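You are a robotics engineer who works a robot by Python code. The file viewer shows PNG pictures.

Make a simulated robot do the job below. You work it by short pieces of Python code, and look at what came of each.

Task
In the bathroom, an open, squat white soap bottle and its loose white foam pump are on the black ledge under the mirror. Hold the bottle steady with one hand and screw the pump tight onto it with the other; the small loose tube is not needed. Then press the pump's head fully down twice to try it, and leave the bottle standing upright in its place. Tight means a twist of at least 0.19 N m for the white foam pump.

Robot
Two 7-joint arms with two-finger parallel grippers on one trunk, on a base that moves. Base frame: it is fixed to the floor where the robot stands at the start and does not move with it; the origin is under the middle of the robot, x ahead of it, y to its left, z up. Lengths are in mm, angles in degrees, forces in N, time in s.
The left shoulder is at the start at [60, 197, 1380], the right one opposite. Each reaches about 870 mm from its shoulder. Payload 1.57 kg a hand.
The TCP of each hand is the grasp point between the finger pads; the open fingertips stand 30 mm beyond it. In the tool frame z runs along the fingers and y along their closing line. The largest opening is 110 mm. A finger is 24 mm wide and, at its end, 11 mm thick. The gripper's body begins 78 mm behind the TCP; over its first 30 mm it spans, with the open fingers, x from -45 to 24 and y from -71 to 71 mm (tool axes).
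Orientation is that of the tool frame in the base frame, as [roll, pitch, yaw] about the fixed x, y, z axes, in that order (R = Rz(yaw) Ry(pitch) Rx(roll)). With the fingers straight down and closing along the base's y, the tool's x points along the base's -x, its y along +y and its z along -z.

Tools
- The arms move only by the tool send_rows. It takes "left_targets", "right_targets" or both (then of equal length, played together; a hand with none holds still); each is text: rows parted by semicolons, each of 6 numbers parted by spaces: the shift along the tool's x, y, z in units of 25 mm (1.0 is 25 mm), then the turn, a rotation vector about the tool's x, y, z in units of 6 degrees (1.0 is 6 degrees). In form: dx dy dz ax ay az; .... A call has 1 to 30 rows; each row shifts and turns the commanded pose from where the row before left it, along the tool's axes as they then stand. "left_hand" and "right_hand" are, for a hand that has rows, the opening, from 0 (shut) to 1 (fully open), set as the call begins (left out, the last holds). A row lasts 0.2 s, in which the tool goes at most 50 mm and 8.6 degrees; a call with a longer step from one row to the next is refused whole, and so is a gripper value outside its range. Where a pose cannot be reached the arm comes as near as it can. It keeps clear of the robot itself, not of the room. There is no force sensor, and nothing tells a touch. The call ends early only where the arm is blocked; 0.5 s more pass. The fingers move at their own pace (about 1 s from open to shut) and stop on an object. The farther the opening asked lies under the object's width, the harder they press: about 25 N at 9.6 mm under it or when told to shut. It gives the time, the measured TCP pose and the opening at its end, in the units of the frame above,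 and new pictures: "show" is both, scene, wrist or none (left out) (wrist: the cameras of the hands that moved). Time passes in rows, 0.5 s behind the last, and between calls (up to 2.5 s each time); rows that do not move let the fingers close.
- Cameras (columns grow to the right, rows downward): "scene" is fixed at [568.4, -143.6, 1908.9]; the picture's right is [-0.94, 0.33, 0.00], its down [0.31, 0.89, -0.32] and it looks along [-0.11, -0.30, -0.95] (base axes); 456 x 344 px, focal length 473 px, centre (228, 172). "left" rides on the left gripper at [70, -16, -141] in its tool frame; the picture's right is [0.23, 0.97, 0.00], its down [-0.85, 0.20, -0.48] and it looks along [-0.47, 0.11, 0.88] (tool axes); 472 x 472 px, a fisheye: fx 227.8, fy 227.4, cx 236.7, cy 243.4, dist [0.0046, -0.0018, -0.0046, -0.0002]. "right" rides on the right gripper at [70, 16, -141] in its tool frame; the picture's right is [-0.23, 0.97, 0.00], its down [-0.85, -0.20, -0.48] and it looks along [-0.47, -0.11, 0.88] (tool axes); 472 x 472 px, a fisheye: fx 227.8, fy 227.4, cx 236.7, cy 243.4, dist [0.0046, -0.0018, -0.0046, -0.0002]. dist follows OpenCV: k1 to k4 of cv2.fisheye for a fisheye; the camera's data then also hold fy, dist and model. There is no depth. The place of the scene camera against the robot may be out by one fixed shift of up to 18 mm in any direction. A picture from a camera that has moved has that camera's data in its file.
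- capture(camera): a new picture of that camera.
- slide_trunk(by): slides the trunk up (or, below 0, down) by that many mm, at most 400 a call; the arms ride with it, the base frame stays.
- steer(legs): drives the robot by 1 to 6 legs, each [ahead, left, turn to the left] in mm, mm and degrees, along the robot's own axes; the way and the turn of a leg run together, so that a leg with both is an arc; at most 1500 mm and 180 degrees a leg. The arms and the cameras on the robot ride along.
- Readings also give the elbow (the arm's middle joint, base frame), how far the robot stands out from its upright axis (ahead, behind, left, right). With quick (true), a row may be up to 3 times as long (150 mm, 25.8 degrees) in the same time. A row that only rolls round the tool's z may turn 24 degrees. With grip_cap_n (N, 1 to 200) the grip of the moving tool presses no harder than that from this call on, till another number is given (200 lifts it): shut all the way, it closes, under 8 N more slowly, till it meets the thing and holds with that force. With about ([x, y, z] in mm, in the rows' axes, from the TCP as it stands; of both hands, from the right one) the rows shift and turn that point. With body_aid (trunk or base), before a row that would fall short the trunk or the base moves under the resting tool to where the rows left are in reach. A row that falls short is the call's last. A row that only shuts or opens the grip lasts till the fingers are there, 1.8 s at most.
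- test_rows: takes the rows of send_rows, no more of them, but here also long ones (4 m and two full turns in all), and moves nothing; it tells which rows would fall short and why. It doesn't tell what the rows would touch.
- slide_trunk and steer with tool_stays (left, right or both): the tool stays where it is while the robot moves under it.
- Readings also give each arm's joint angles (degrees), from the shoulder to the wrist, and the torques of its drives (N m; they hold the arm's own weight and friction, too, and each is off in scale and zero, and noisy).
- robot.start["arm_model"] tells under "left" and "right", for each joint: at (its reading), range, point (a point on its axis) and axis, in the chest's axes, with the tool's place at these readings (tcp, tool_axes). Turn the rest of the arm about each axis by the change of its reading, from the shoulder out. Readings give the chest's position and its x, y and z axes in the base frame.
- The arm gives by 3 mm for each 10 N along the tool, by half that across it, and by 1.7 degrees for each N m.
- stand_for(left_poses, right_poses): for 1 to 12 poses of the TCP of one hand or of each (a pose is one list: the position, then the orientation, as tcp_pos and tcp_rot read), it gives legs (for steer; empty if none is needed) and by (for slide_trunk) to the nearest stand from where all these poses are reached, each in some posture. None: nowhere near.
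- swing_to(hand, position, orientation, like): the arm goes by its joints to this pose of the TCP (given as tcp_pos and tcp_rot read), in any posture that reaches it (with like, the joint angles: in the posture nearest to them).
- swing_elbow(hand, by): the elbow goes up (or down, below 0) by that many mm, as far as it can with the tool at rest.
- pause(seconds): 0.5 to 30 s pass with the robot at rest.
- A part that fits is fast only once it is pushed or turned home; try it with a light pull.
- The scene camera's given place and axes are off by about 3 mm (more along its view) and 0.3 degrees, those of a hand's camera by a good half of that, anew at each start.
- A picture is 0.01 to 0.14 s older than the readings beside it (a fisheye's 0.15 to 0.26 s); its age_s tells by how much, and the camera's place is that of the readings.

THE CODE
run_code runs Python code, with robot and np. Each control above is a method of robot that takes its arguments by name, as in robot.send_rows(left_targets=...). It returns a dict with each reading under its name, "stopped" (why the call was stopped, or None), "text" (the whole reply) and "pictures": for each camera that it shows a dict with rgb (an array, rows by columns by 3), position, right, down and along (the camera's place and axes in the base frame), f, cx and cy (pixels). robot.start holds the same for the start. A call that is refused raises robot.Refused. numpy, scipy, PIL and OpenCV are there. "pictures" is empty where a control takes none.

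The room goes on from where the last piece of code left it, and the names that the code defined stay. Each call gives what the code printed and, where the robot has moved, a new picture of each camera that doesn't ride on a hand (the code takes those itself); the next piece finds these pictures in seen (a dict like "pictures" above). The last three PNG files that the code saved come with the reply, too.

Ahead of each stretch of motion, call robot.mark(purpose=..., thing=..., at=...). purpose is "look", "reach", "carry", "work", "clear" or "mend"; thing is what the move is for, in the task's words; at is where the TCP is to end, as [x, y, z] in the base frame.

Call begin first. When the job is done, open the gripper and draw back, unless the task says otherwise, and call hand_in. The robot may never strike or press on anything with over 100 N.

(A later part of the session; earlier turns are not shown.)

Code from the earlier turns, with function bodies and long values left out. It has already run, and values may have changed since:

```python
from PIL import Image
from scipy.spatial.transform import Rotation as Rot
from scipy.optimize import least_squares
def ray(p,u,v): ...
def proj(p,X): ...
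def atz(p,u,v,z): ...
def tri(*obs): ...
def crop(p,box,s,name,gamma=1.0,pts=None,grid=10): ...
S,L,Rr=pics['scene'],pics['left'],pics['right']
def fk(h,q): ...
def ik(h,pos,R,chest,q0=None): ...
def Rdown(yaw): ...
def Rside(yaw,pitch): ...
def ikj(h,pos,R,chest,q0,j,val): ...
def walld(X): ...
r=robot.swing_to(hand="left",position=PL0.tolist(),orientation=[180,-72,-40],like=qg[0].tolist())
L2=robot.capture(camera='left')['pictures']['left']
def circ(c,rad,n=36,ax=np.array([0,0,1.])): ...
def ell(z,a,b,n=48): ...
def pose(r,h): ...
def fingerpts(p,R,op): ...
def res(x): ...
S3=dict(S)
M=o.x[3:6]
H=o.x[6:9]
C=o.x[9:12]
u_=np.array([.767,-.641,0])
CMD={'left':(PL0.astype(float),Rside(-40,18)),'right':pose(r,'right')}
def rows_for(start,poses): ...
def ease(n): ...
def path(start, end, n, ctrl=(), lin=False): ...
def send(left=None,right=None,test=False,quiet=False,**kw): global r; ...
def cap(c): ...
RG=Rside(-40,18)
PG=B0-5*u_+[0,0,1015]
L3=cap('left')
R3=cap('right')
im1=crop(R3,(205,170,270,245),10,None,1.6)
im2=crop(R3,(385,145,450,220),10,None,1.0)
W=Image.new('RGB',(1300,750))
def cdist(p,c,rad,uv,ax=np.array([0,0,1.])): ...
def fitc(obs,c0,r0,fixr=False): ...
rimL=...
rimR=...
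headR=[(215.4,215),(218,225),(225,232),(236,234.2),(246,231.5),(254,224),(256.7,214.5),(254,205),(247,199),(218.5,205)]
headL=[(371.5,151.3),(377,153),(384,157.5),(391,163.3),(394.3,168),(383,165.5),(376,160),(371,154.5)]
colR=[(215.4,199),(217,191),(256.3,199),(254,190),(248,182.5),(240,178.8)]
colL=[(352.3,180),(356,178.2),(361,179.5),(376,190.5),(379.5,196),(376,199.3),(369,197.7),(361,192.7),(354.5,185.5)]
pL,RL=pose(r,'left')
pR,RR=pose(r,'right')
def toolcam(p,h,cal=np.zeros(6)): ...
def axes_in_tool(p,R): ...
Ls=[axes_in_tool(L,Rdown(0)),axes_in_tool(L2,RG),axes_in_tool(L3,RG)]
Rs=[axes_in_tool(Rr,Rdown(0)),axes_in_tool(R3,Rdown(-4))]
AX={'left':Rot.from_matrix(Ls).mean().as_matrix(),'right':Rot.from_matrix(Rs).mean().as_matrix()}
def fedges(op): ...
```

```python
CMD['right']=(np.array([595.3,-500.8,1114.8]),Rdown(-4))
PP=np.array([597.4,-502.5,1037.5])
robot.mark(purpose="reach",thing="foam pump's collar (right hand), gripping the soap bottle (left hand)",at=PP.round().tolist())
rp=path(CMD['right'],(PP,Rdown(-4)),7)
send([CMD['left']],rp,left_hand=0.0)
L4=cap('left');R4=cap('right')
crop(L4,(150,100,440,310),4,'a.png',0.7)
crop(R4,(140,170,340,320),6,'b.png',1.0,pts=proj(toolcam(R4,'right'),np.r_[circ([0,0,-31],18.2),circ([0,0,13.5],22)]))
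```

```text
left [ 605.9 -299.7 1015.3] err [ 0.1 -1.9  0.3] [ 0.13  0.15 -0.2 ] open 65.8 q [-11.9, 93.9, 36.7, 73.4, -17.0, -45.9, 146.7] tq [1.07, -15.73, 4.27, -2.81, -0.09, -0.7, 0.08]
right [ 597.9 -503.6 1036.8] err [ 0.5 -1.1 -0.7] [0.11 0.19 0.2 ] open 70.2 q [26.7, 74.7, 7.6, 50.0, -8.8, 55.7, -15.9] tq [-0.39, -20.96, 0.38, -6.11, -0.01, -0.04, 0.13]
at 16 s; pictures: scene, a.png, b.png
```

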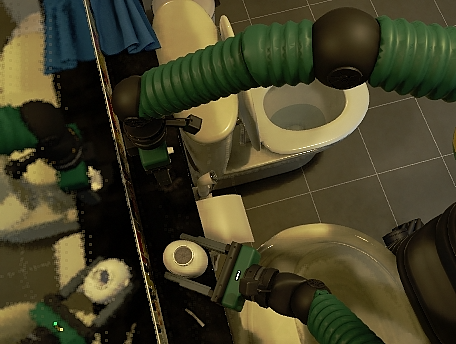

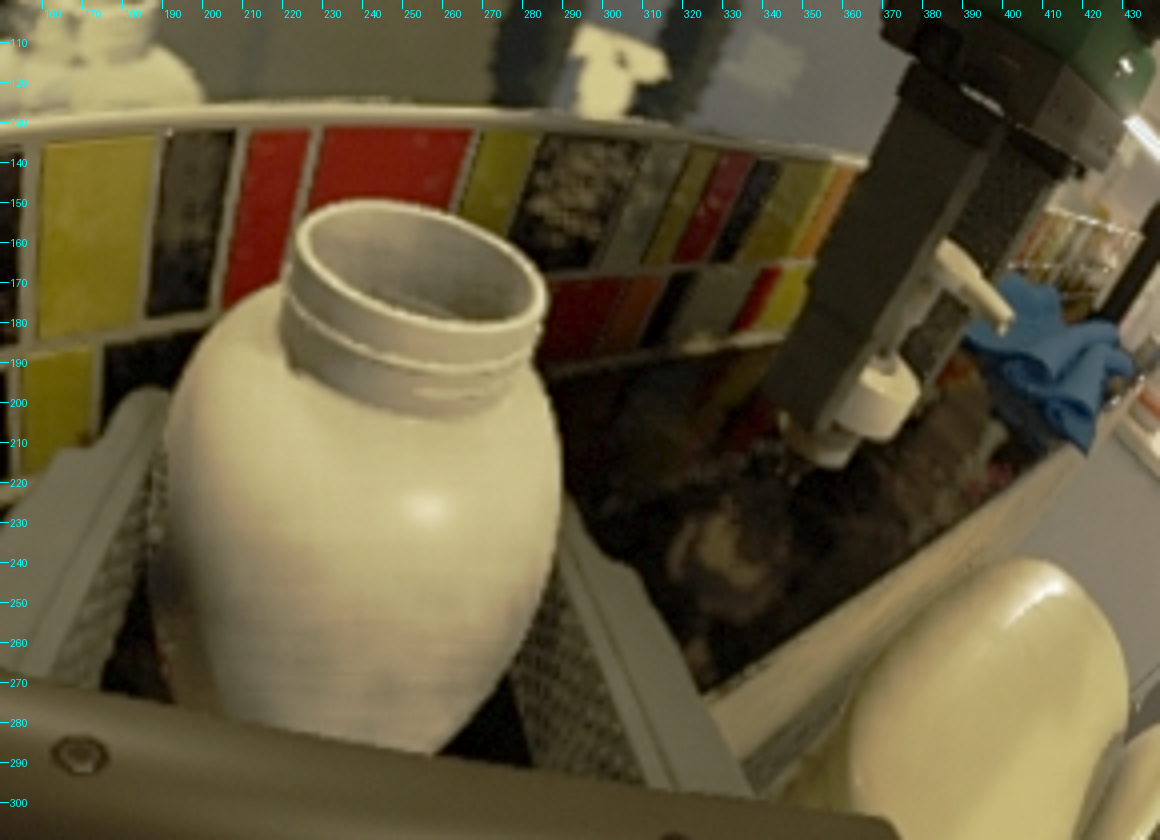

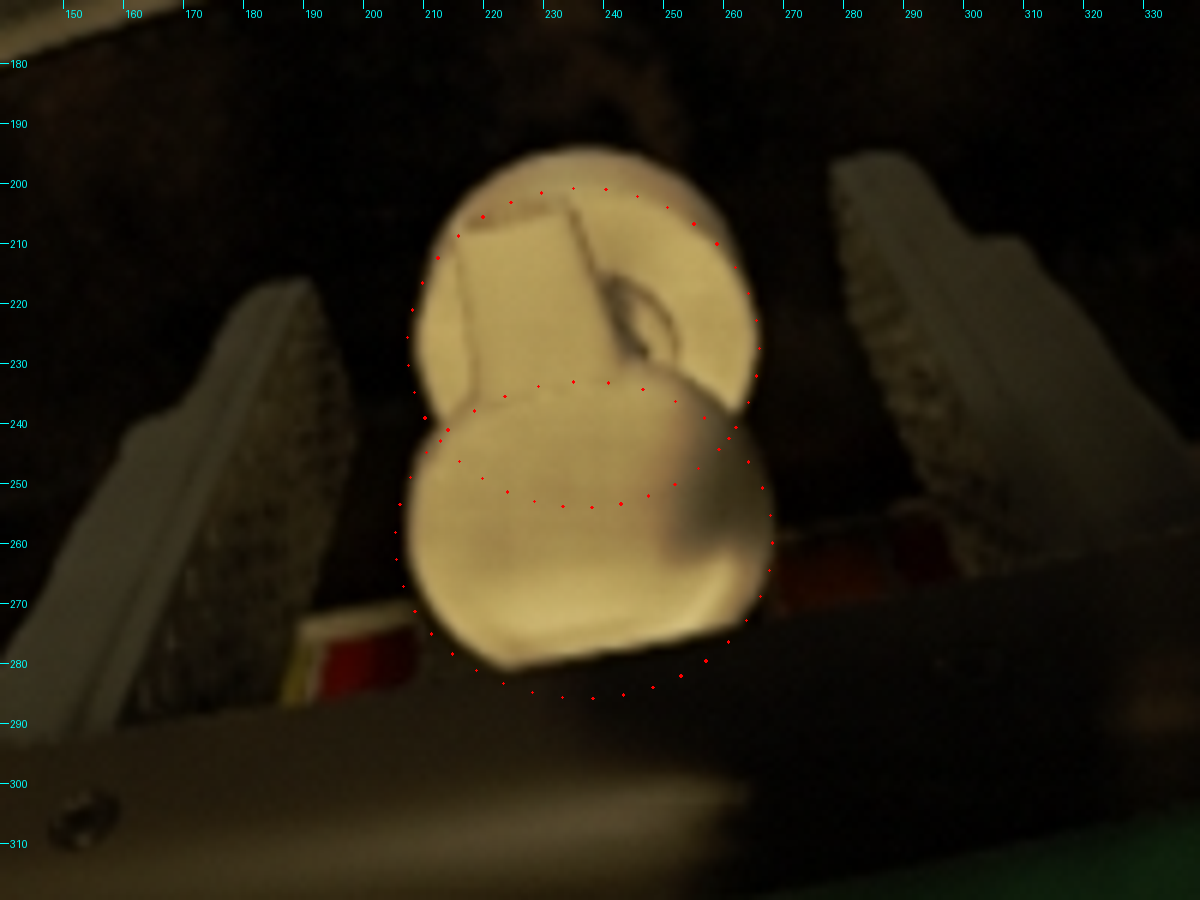

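```python
robot.mark(purpose="reach",thing="foam pump's collar",at=PP.round().tolist())
send(None,[CMD['right']],right_hand=0.0,grip_cap_n=14)
R5=cap('right');L5=cap('left')
crop(R5,(140,170,340,320),6,'b.png',1.0,pts=proj(toolcam(R5,'right'),np.r_[circ([0,0,-29.5],18.0),circ([0,0,14],21.8)]))
rimL4=[(u-2.5,v-1) for u,v in rimL]
crop(L5,(205,135,305,220),10,'a.png',0.9)
PW=PG-112*u_+[0,0,15]
NW=np.array([608.8,-300.2,1069])+PW-PG
print(NW)
lp=path(CMD['left'],(PW,RG),14,ctrl=[PG+[0,0,22]])
A=np.array([560,-470,1120.]);E=NW+[0,0,76]
full=path(CMD['right'],(E,Rdown(-4)),28,ctrl=[PP+[0,0,90],[520,-480,1170],[520,-330,1175]])
yaws=np.r_[[-4]*5,-4+160*np.cumsum(w:=np.minimum(1,np.minimum(np.arange(23)+1,23-np.arange(23))/3))/w.sum()]
rp=[(p,Rdown(y)) for (p,_),y in zip(full,yaws)]
print([(np.round(p[0]).tolist(),round(y)) for p,y in zip(rp,yaws)])
t=send(lp,rp,test=True)
```

```text
left [ 606.  -299.6 1015.3] err [ 0.2 -1.8  0.3] [ 0.13  0.15 -0.2 ] open 65.8 q [-11.9, 93.9, 36.7, 73.3, -17.1, -45.8, 146.8] tq [1.27, -15.47, 4.2, -2.91, -0.05, -0.71, 0.1]
right [ 597.4 -503.4 1036.8] err [ 0.  -0.9 -0.7] [-0.19  0.11  0.  ] open 43.4 q [26.5, 74.4, 7.3, 50.5, -8.8, 55.4, -15.4] tq [-0.29, -21.07, 0.45, -6.07, -0.07, 0.02, 0.07]
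[ 522.896 -228.408 1084.   ]
[([597.0, -502.0, 1042.0], -4), ([597.0, -502.0, 1052.0], -4), ([595.0, -501.0, 1065.0], -4), ([591.0, -500.0, 1079.0], -4), ([586.0, -496.0, 1092.0], -4), ([581.0, -492.0, 1104.0], -1), ([574.0, -486.0, 1115.0], 4), ([568.0, -478.0, 1125.0], 11), ([562.0, -469.0, 1133.0], 19), ([555.0, -459.0, 1140.0], 26), ([550.0, -447.0, 1146.0], 34), ([545.0, -435.0, 1151.0], 42), ([540.0, -422.0, 1155.0], 49), ([537.0, -409.0, 1159.0], 57), ([533.0, -396.0, 1161.0], 65), ([531.0, -382.0, 1163.0], 72), ([528.0, -368.0, 1165.0], 80), ([527.0, -354.0, 1166.0], 87), ([525.0, -340.0, 1166.0], 95), ([524.0, -326.0, 1167.0], 103), ([523.0, -312.0, 1167.0], 110), ([523.0, -298.0, 1166.0], 118), ([522.0, -284.0, 1166.0], 126), ([522.0, -270.0, 1165.0], 133), ([522.0, -256.0, 1163.0], 141), ([523.0, -242.0, 1162.0], 148), ([523.0, -233.0, 1161.0], 153), ([523.0, -228.0, 1160.0], 156)]
every row is in reach
at 17 s; pictures: scene, b.png, a.png
```

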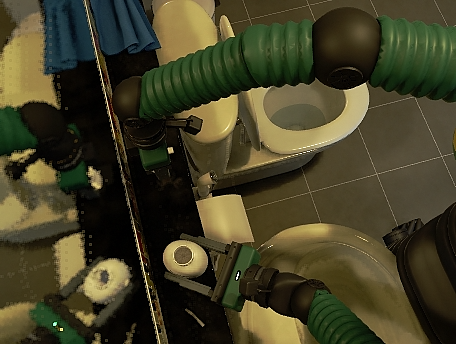

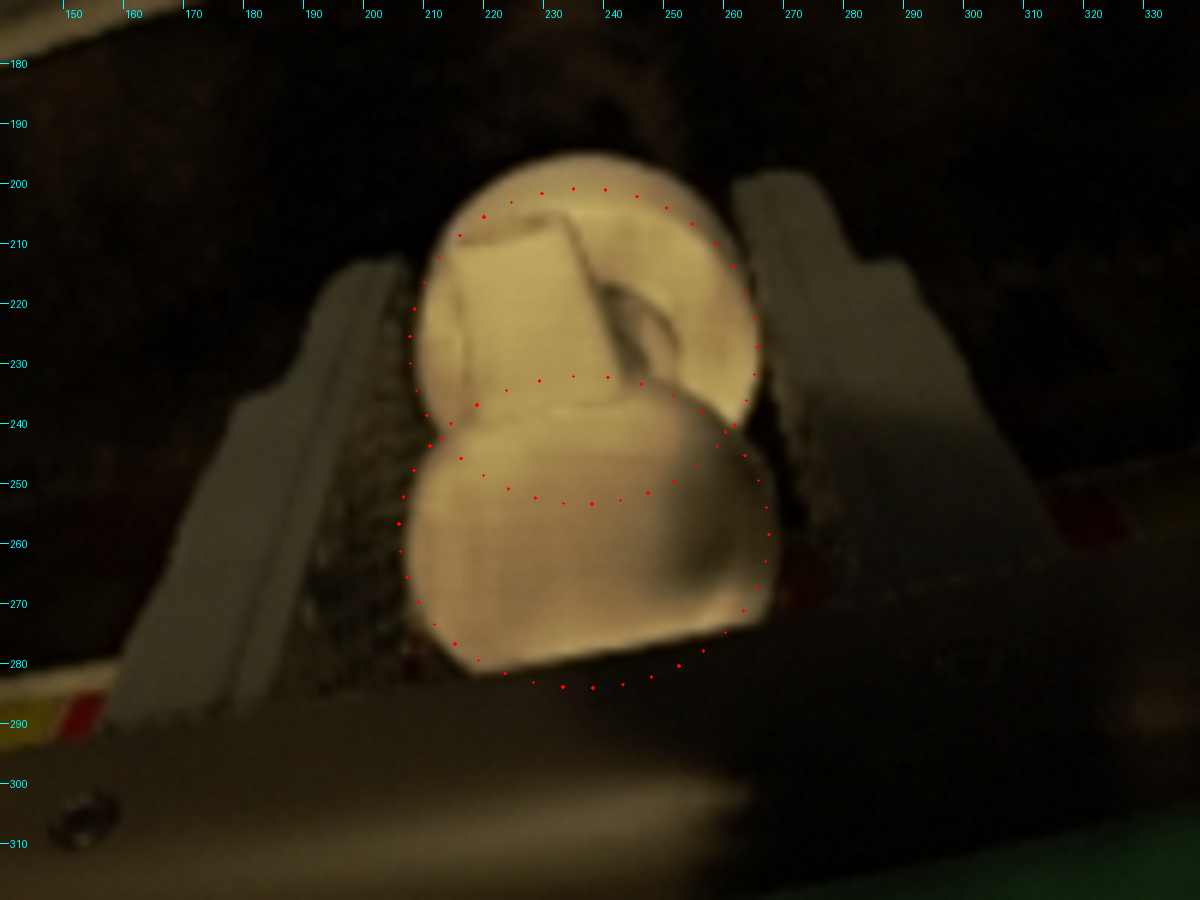

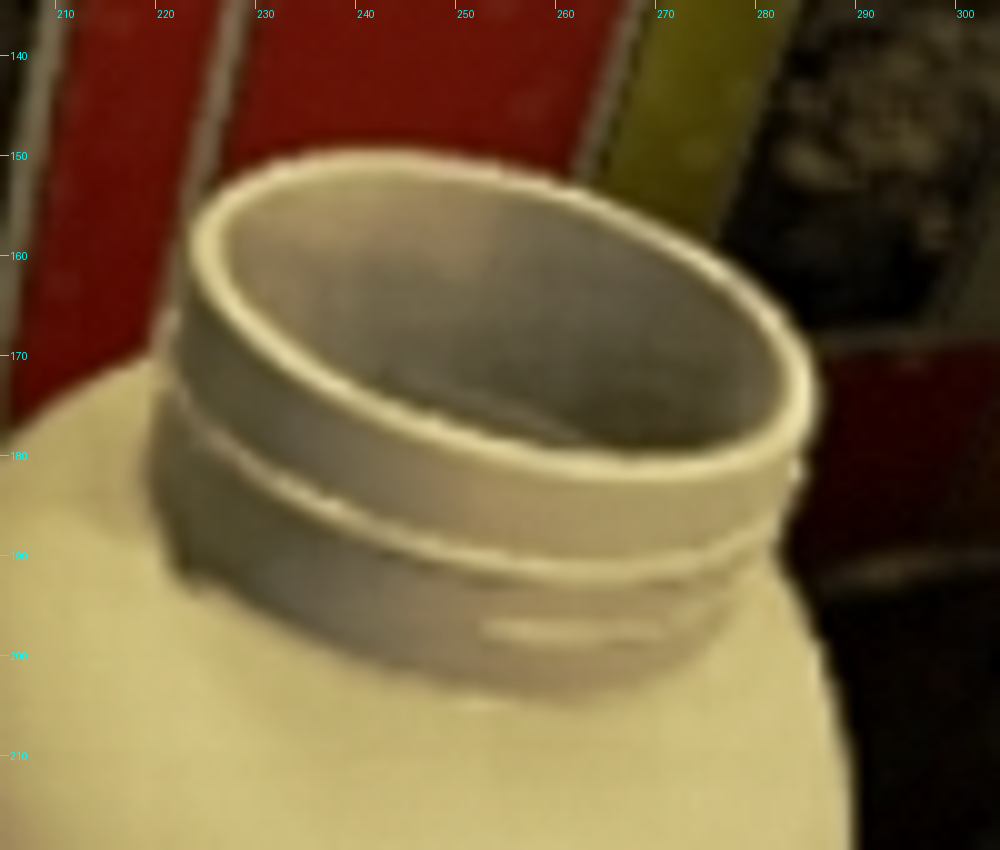

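```python
robot.mark(purpose="carry",thing="foam pump to above the soap bottle's neck",at=E.round().tolist())
send(lp,rp)
L6=cap('left');R6=cap('right')
crop(L6,(0,0,472,472),2,'a.png',0.7,grid=0)
crop(L6,(200,20,350,220),6,'b.png',0.8)
crop(R6,(140,140,340,300),6,'c.png',0.8)
```

```text
left [ 519.4 -227.  1030.4] err [-0.5 -1.   0.4] [ 0.12  0.29 -0.19] open 65.8 q [-2.7, 86.6, 33.3, 103.5, -18.5, -64.9, 143.7] tq [0.57, -14.99, 5.91, -1.49, -0.84, -1.3, 0.05]
right [ 524.1 -228.1 1159.1] err [ 1.2  0.3 -0.9] [ 0.22  0.01 -0.2 ] open 43.3 q [26.9, 47.3, 44.7, 97.6, -40.7, 52.3, -121.2] tq [-0.12, -14.34, 4.08, -5.59, 0.01, 0.0, 0.08]
at 24 s; pictures: scene, a.png, b.png, c.png
```

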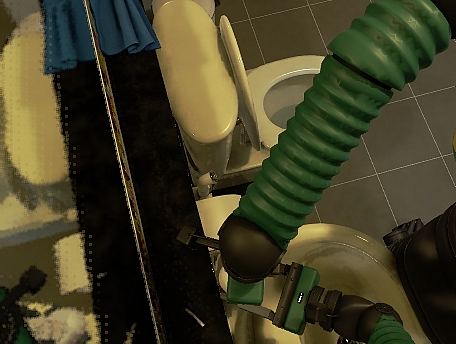

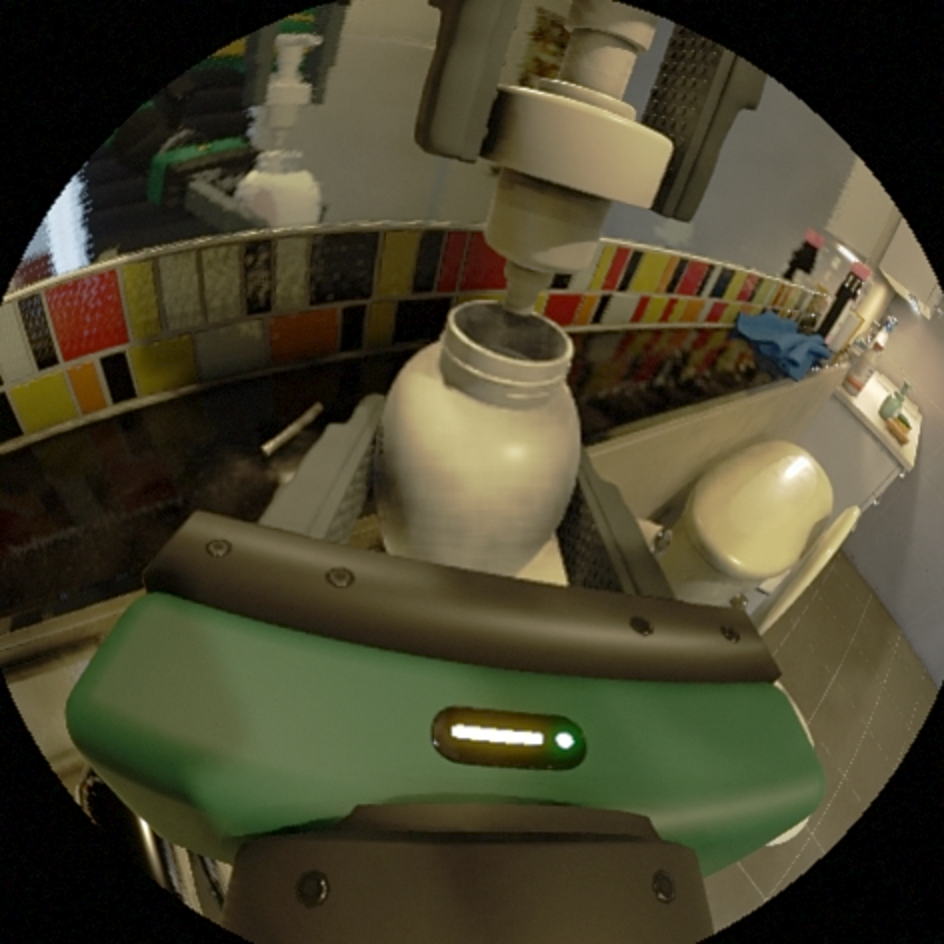

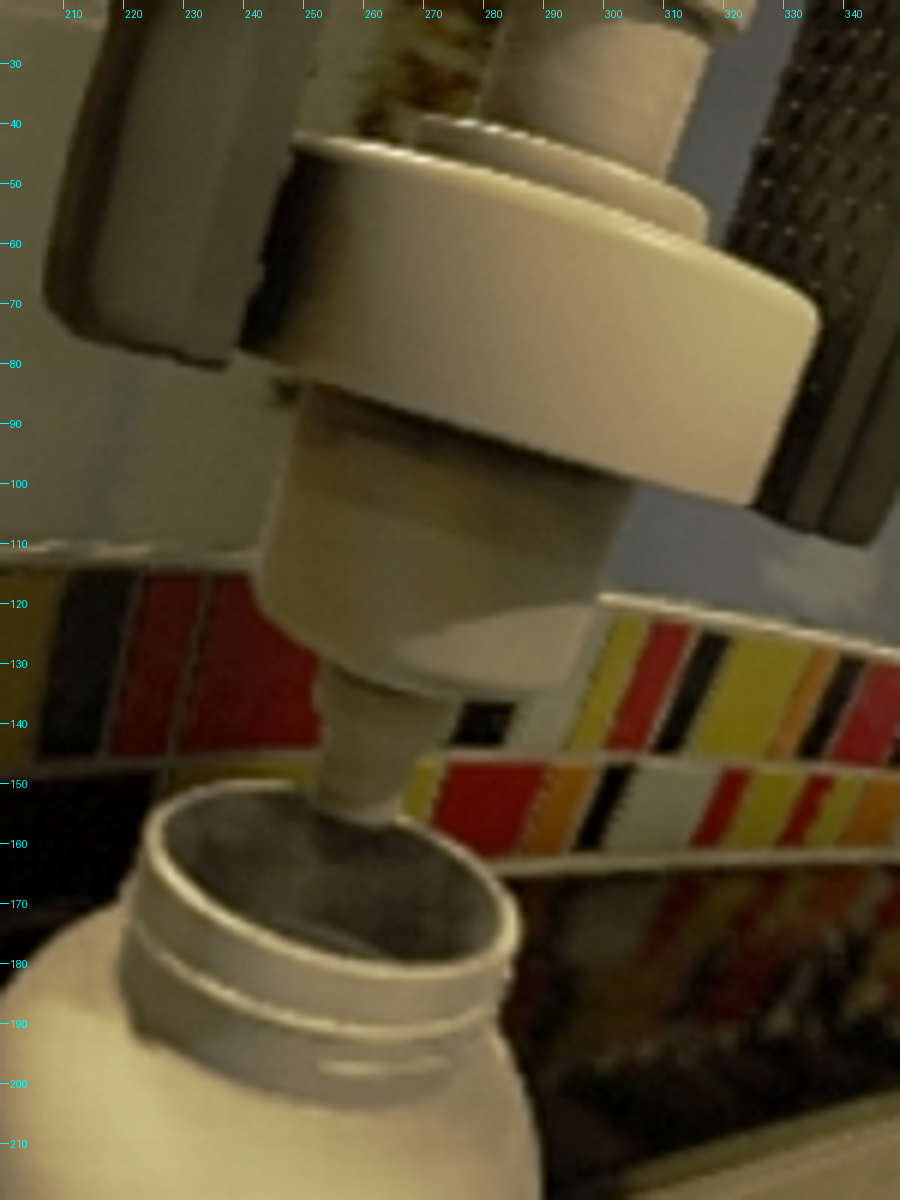

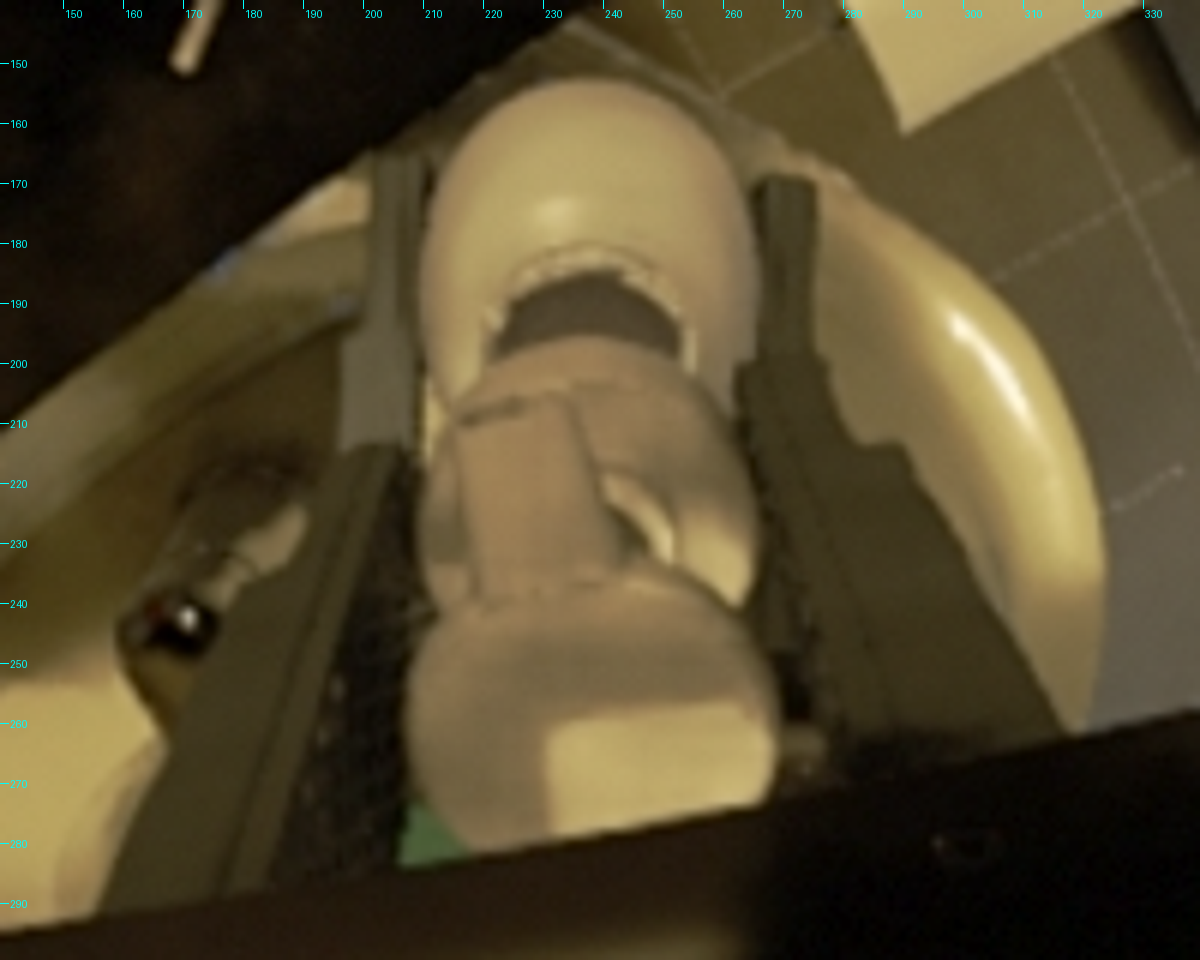

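```python
crop(L6,(230,30,345,115),11,'a.png',0.8,grid=5)
crop(L6,(215,105,310,210),10,'b.png',0.7,grid=5)
crop(R6,(200,175,280,290),10,'c.png',0.9,grid=5)
```

```text
at 24 s; pictures: a.png, b.png, c.png
```

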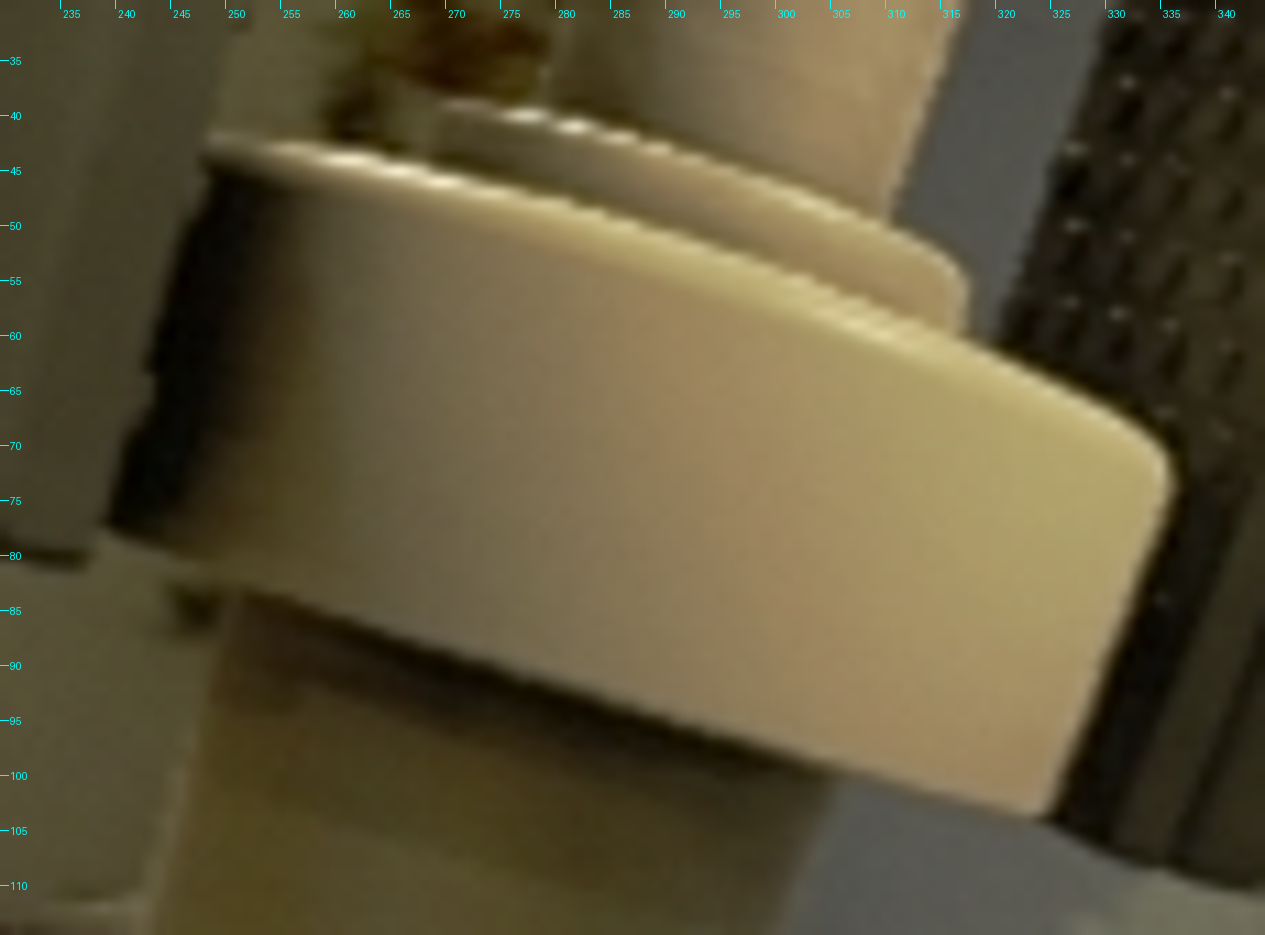

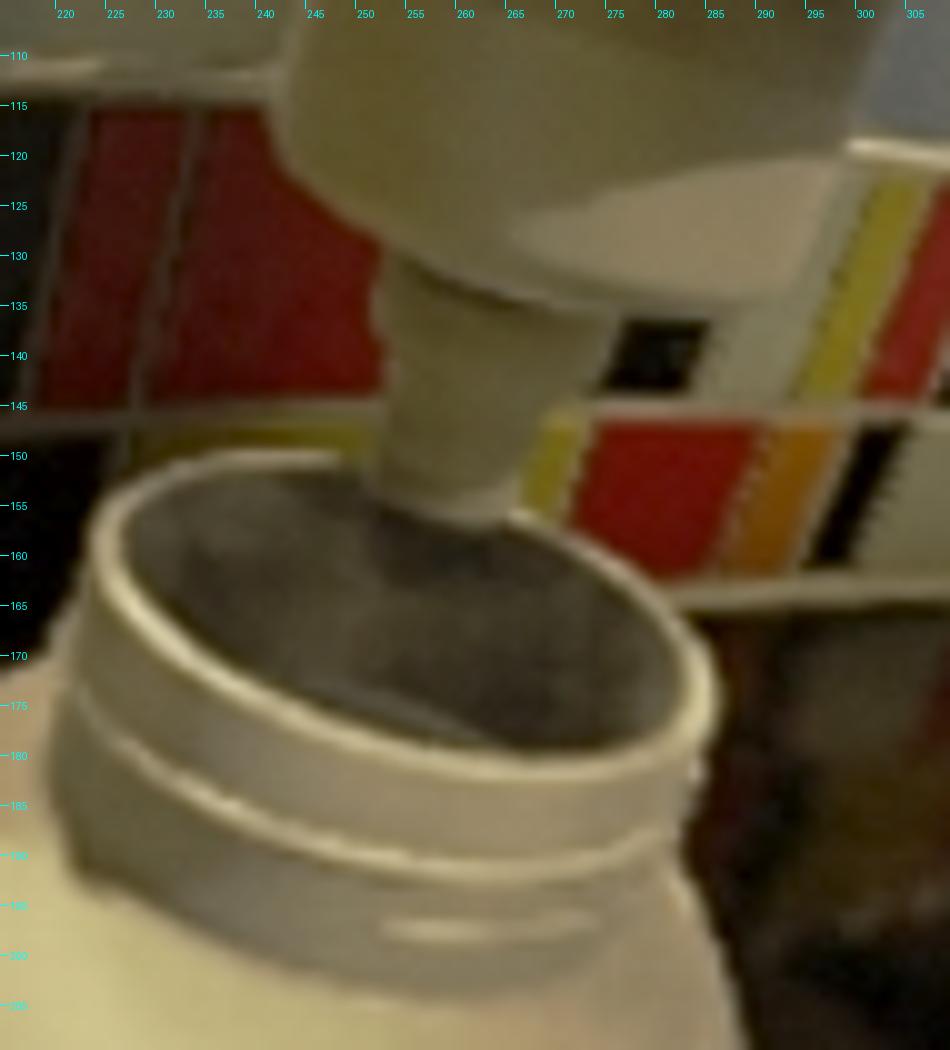

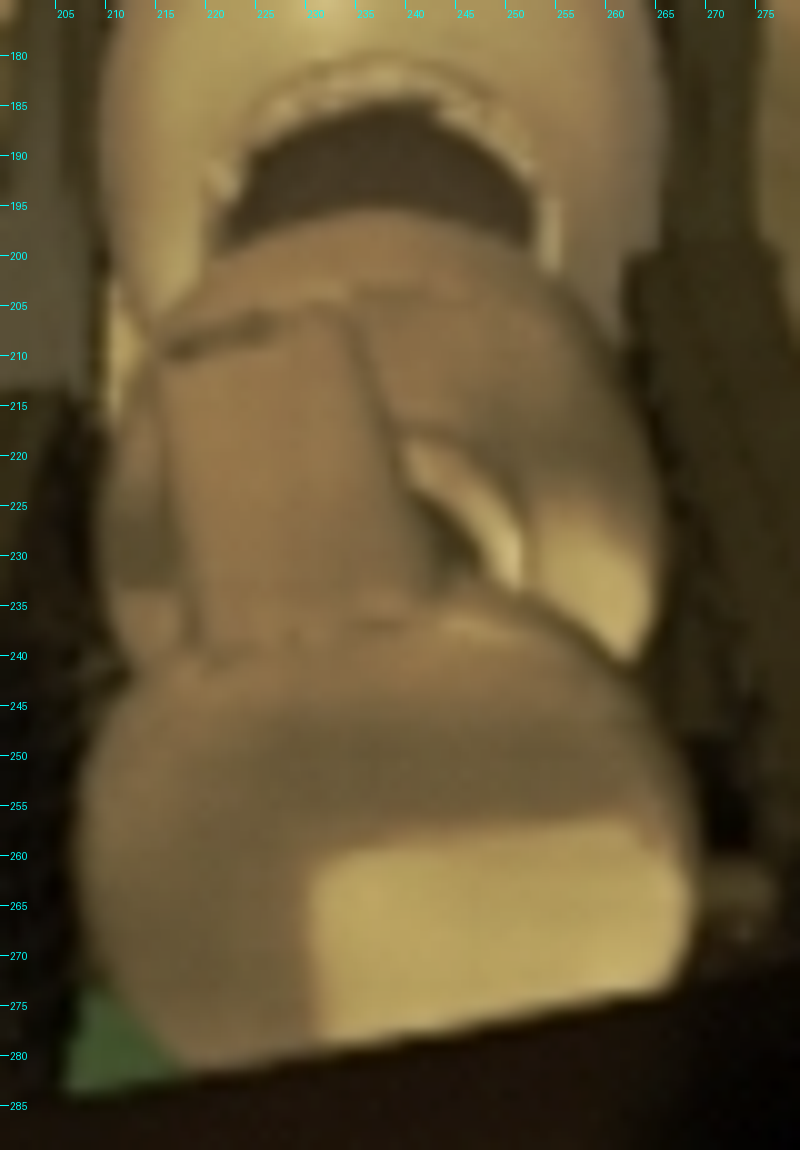

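```python
def wcam(p,h,P,R):
    q=toolcam(p,h);q['position']=P+R@q['position']
    for k in('right','down','along'): q[k]=R@q[k]
    return q
def sil(p,c,ax,rad,uv):
    out=[]
    for u,v in uv:
        o,d=ray(p,u,v);n=np.cross(d,ax);n/=np.linalg.norm(n)
        out.append((abs((c-o)@n)-rad)*p['f']/np.linalg.norm(c-o))
    return np.array(out)
CL=wcam(L6,'left',*CMD['left']);CR=wcam(R6,'right',*CMD['right'])
print(L6['position']-CL['position'],R6['position']-CR['position'])
cbL=[(241,78.5),(251,82.7),(262,86.2),(275,90.2),(290,94.8),(305,99.6),(315,102.3),(323,104)]
csL=[(326.5,101),(331,88),(335.5,76)]
ctL=[(250,41.8),(260,42.8),(270,44.8),(282,47.8),(295,52),(307,56),(318,60.3),(328,65),(333.5,68)]
bsL=[(249.5,87),(246,100),(242,114),(305,102),(301.5,112),(297,125)]
bbL=[(243.5,122),(248,126),(253,129.2),(260,133),(268,135.3),(277,136.3),(286,136.3)]
stL=[(279,38),(310.3,49),(316.5,32)]
cbR=[(222,199.3),(229,196.5),(237,195.3),(245,196.8),(252,200),(258,206.5),(216,204.7)]
ctR=[(265.8,227),(264.7,235),(209,229),(210.3,236)]
hdR=[(207,258),(208.5,268),(213,277),(269.2,260),(268,269),(267,250),(262,241.5),(256,236.5),(212.5,243),(209,250)]
rim6=[(225,159),(227.5,154),(234,151),(241,150.3),(247,150.5),(267,156.5),(274,160),(280,164.8),(284,170),(284.7,175),(282,179),(276,181.2),(268,181.8),(259,180.5),(250,178),(241,174.3),(233,169.7),(227.5,164.7)]
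rim6R=[(254.3,198),(251.8,191),(245.5,185.5),(238,183.5),(228,186.3),(222.3,192.5)]
def ax2(a,b): v=np.array([np.tan(np.radians(a)),np.tan(np.radians(b)),1]);return v/np.linalg.norm(v)
names='cx cy cz ta tb Rc hc Rb hb hs Rs Rh hh nx ny nz na nb Rn sx sy sz'.split()
def res(x):
    c=x[:3];ax=ax2(*x[3:5]);Rc,hc,Rb,hb,hs,Rs,Rh,hh=x[5:13];n=x[13:16];na=ax2(*x[16:18]);Rn=x[18]
    cr=dict(CR);cr['position']=CR['position']+x[19:22]
    o=[cdist(CL,c,Rc,cbL,ax),sil(CL,c,ax,Rc,csL),cdist(CL,c+hc*ax,Rc-.8,ctL,ax),sil(CL,c,ax,Rb,bsL),cdist(CL,c-hb*ax,Rb-1,bbL,ax),
       proj(CL,c-hs*ax)-[258.3,153.3],sil(CL,c+25*ax,ax,Rs,stL),cdist(cr,c,Rc,cbR,ax),cdist(cr,c+(hc-1)*ax,Rc,ctR,ax),cdist(cr,c+hh*ax,Rh,hdR,ax),
       cdist(CL,n,Rn,rim6,na),cdist(cr,n,Rn,rim6R,na)*.5,x[19:22]/1.2*.5,[(Rc-22)*1,(Rn-17.35)*2,(hh-61.5)*.4,(Rh-18)*.7]]
    return np.concatenate(o)
x0=np.r_[523,-228,1129,0,0,22,18,14.5,18,32,8,18,61.5,523,-228,1084,0,0,17.35,0,0,0]
o=least_squares(res,x0);sd=np.sqrt(np.diag(np.linalg.inv(o.jac.T@o.jac)))*0.5
print({k:(round(float(v),2),round(float(s),2)) for k,v,s in zip(names,o.x,sd)});print(o.fun.round(1))
X6=o.x
print('pump in right tool',CMD['right'][1].T@(X6[:3]-CMD['right'][0]-X6[19:22]),CMD['right'][1].T@ax2(*X6[3:5]))
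```

```text
[-0.29028448 -0.94660604 -0.64535235] [ 0.86360425 -0.80370766 -0.9       ]
{'cx': (521.48, 0.5), 'cy': (-225.5, 0.57), 'cz': (1130.41, 0.19), 'ta': (-0.45, 0.4), 'tb': (-0.59, 0.36), 'Rc': (21.82, 0.14), 'hc': (17.47, 0.17), 'Rb': (13.41, 0.14), 'hb': (21.81, 0.23), 'hs': (37.38, 0.5), 'Rs': (7.35, 0.16), 'Rh': (18.62, 0.2), 'hh': (60.83, 0.87), 'nx': (523.87, 0.55), 'ny': (-227.65, 0.6), 'nz': (1084.67, 0.39), 'na': (-0.67, 0.49), 'nb': (-0.44, 0.49), 'Rn': (17.35, 0.14), 'sx': (-0.43, 0.66), 'sy': (2.2, 0.67), 'sz': (2.22, 0.91)}
[-0.5  0.3  0.3  0.2  0.   0.1 -0.2 -0.3  0.7  0.2  0.   0.5  0.1  0.
 -0.   0.2 -0.1 -0.2 -0.3 -0.4  0.3  0.2  0.5 -0.4 -0.2  0.2 -0.4 -0.3
  0.1  1.   0.7 -0.3 -1.1  0.3  0.1 -0.4  0.1  0.3  0.3  0.1  0.2 -0.1
 -0.1 -0.7  0.1  0.1  0.1 -0.7 -0.6 -0.4 -0.4  0.8 -0.6  0.5 -0.8  0.1
  0.7  0.7 -0.3  0.1 -0.1  0.   0.   0.1 -0.2  0.1  0.   0.  -0.1  0.
 -0.   0.2 -0.  -0.1 -0.1  0.   0.1  0.1  0.1  0.1  0.  -0.1 -0.3 -0.2
  0.9  0.9 -0.2 -0.  -0.3  0.4]
pump in right tool [-1.18685334 -0.24432282 31.80941018] [-0.00296088  0.01259059 -0.99991635]
at 24 s; pictures: none, as the robot has not moved
```

```python
P1=CMD['right'][0]+[2.3,-2.1,-42.5]
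robot.mark(purpose="carry",thing="foam pump into the soap bottle's neck",at=P1.round().tolist())
rp=path(CMD['right'],(P1,CMD['right'][1]),7,ctrl=[CMD['right'][0]+[2.3,-2.1,-3],CMD['right'][0]+[2.3,-2.1,-15]])
send(None,rp)
L7=cap('left');R7=cap('right')
CL=wcam(L7,'left',*CMD['left'])
c=X6[:3]+[2.3,-2.1,-42.5];ax=ax2(*X6[3:5])
pts=np.r_[circ(c,21.8,48,ax),circ(c+17.5*ax,21,48,ax),circ(X6[13:16],17.35,48,ax2(*X6[16:18]))]
crop(L7,(200,100,320,220),9,'a.png',0.8,pts=proj(CL,pts),grid=5)
crop(R7,(180,140,300,290),7,'b.png',0.9)
```

```text
left [ 519.4 -226.9 1030.3] err [-0.5 -0.9  0.3] [ 0.1   0.31 -0.28] open 65.8 q [-2.8, 86.7, 33.2, 103.3, -18.6, -64.8, 143.8] tq [0.31, -15.48, 6.11, -1.38, -0.8, -1.2, 0.08]
right [ 526.9 -231.5 1116. ] err [ 1.7 -1.  -1.5] [ 0.09 -0.04 -0.3 ] open 43.3 q [25.4, 52.8, 42.1, 97.0, -45.5, 48.4, -118.6] tq [-0.05, -15.68, 4.57, -4.96, -0.1, -0.18, 0.05]
at 25 s; pictures: scene, a.png, b.png
```

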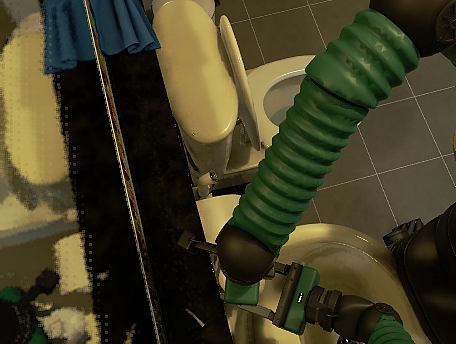

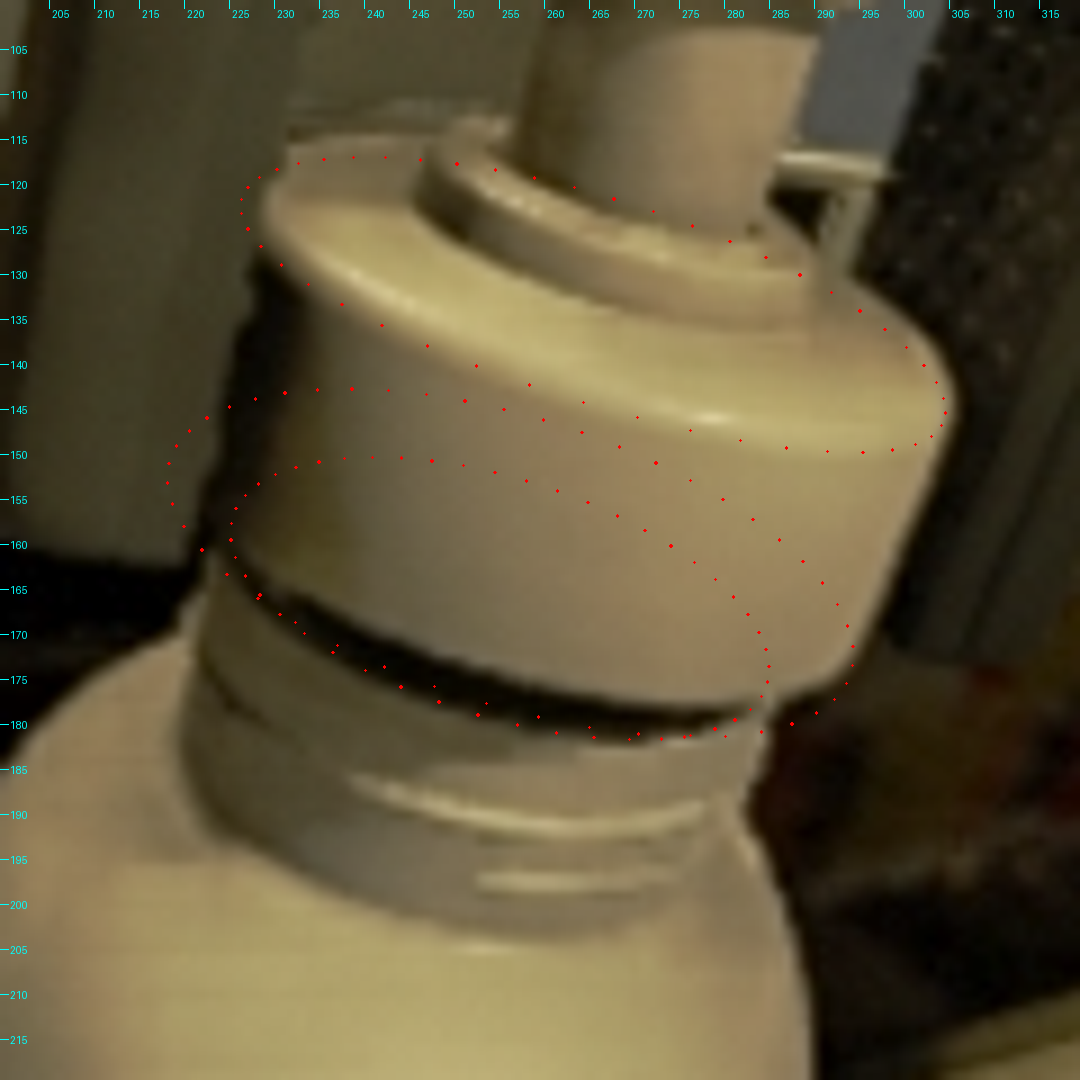

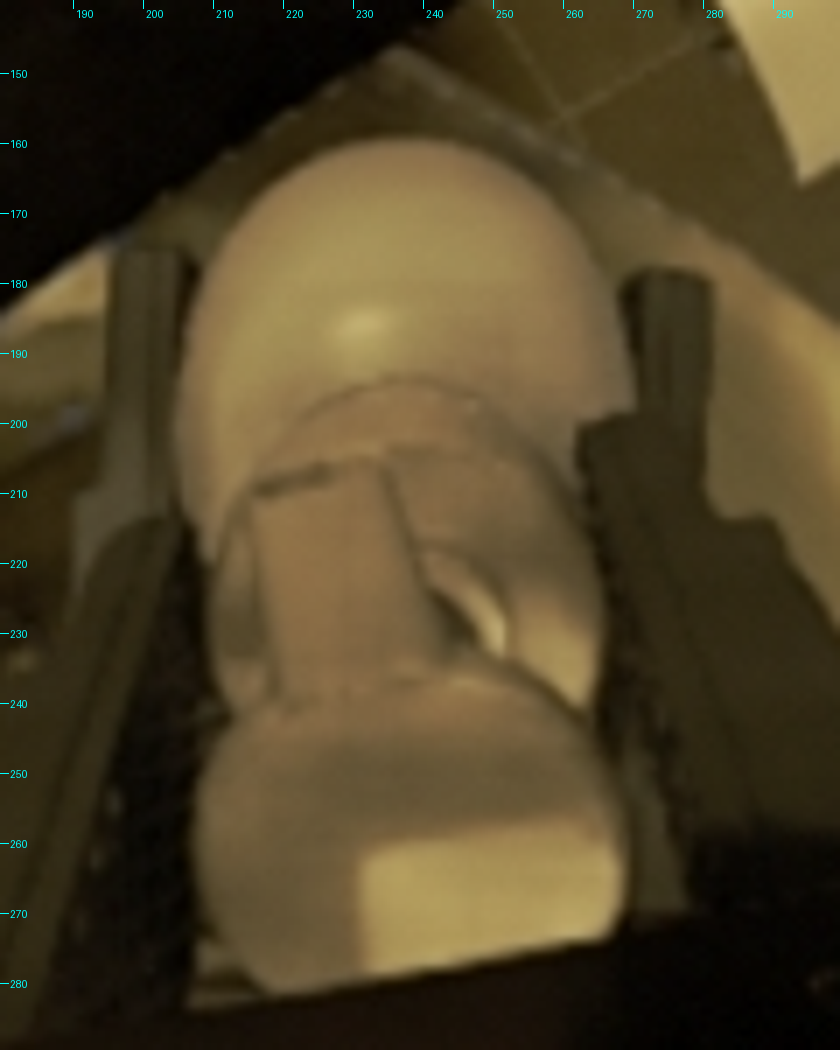

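```python
im1=crop(R6,(185,145,295,225),9,None,0.7,grid=5);im2=crop(R7,(185,145,295,225),9,None,0.7,grid=5)
W=Image.new('RGB',(990,1440));W.paste(im1,(0,0));W.paste(im2,(0,720));W.save('b.png')
crop(L7,(210,60,320,190),9,'a.png',0.7,grid=5)
```

```text
at 25 s; pictures: b.png, a.png
```

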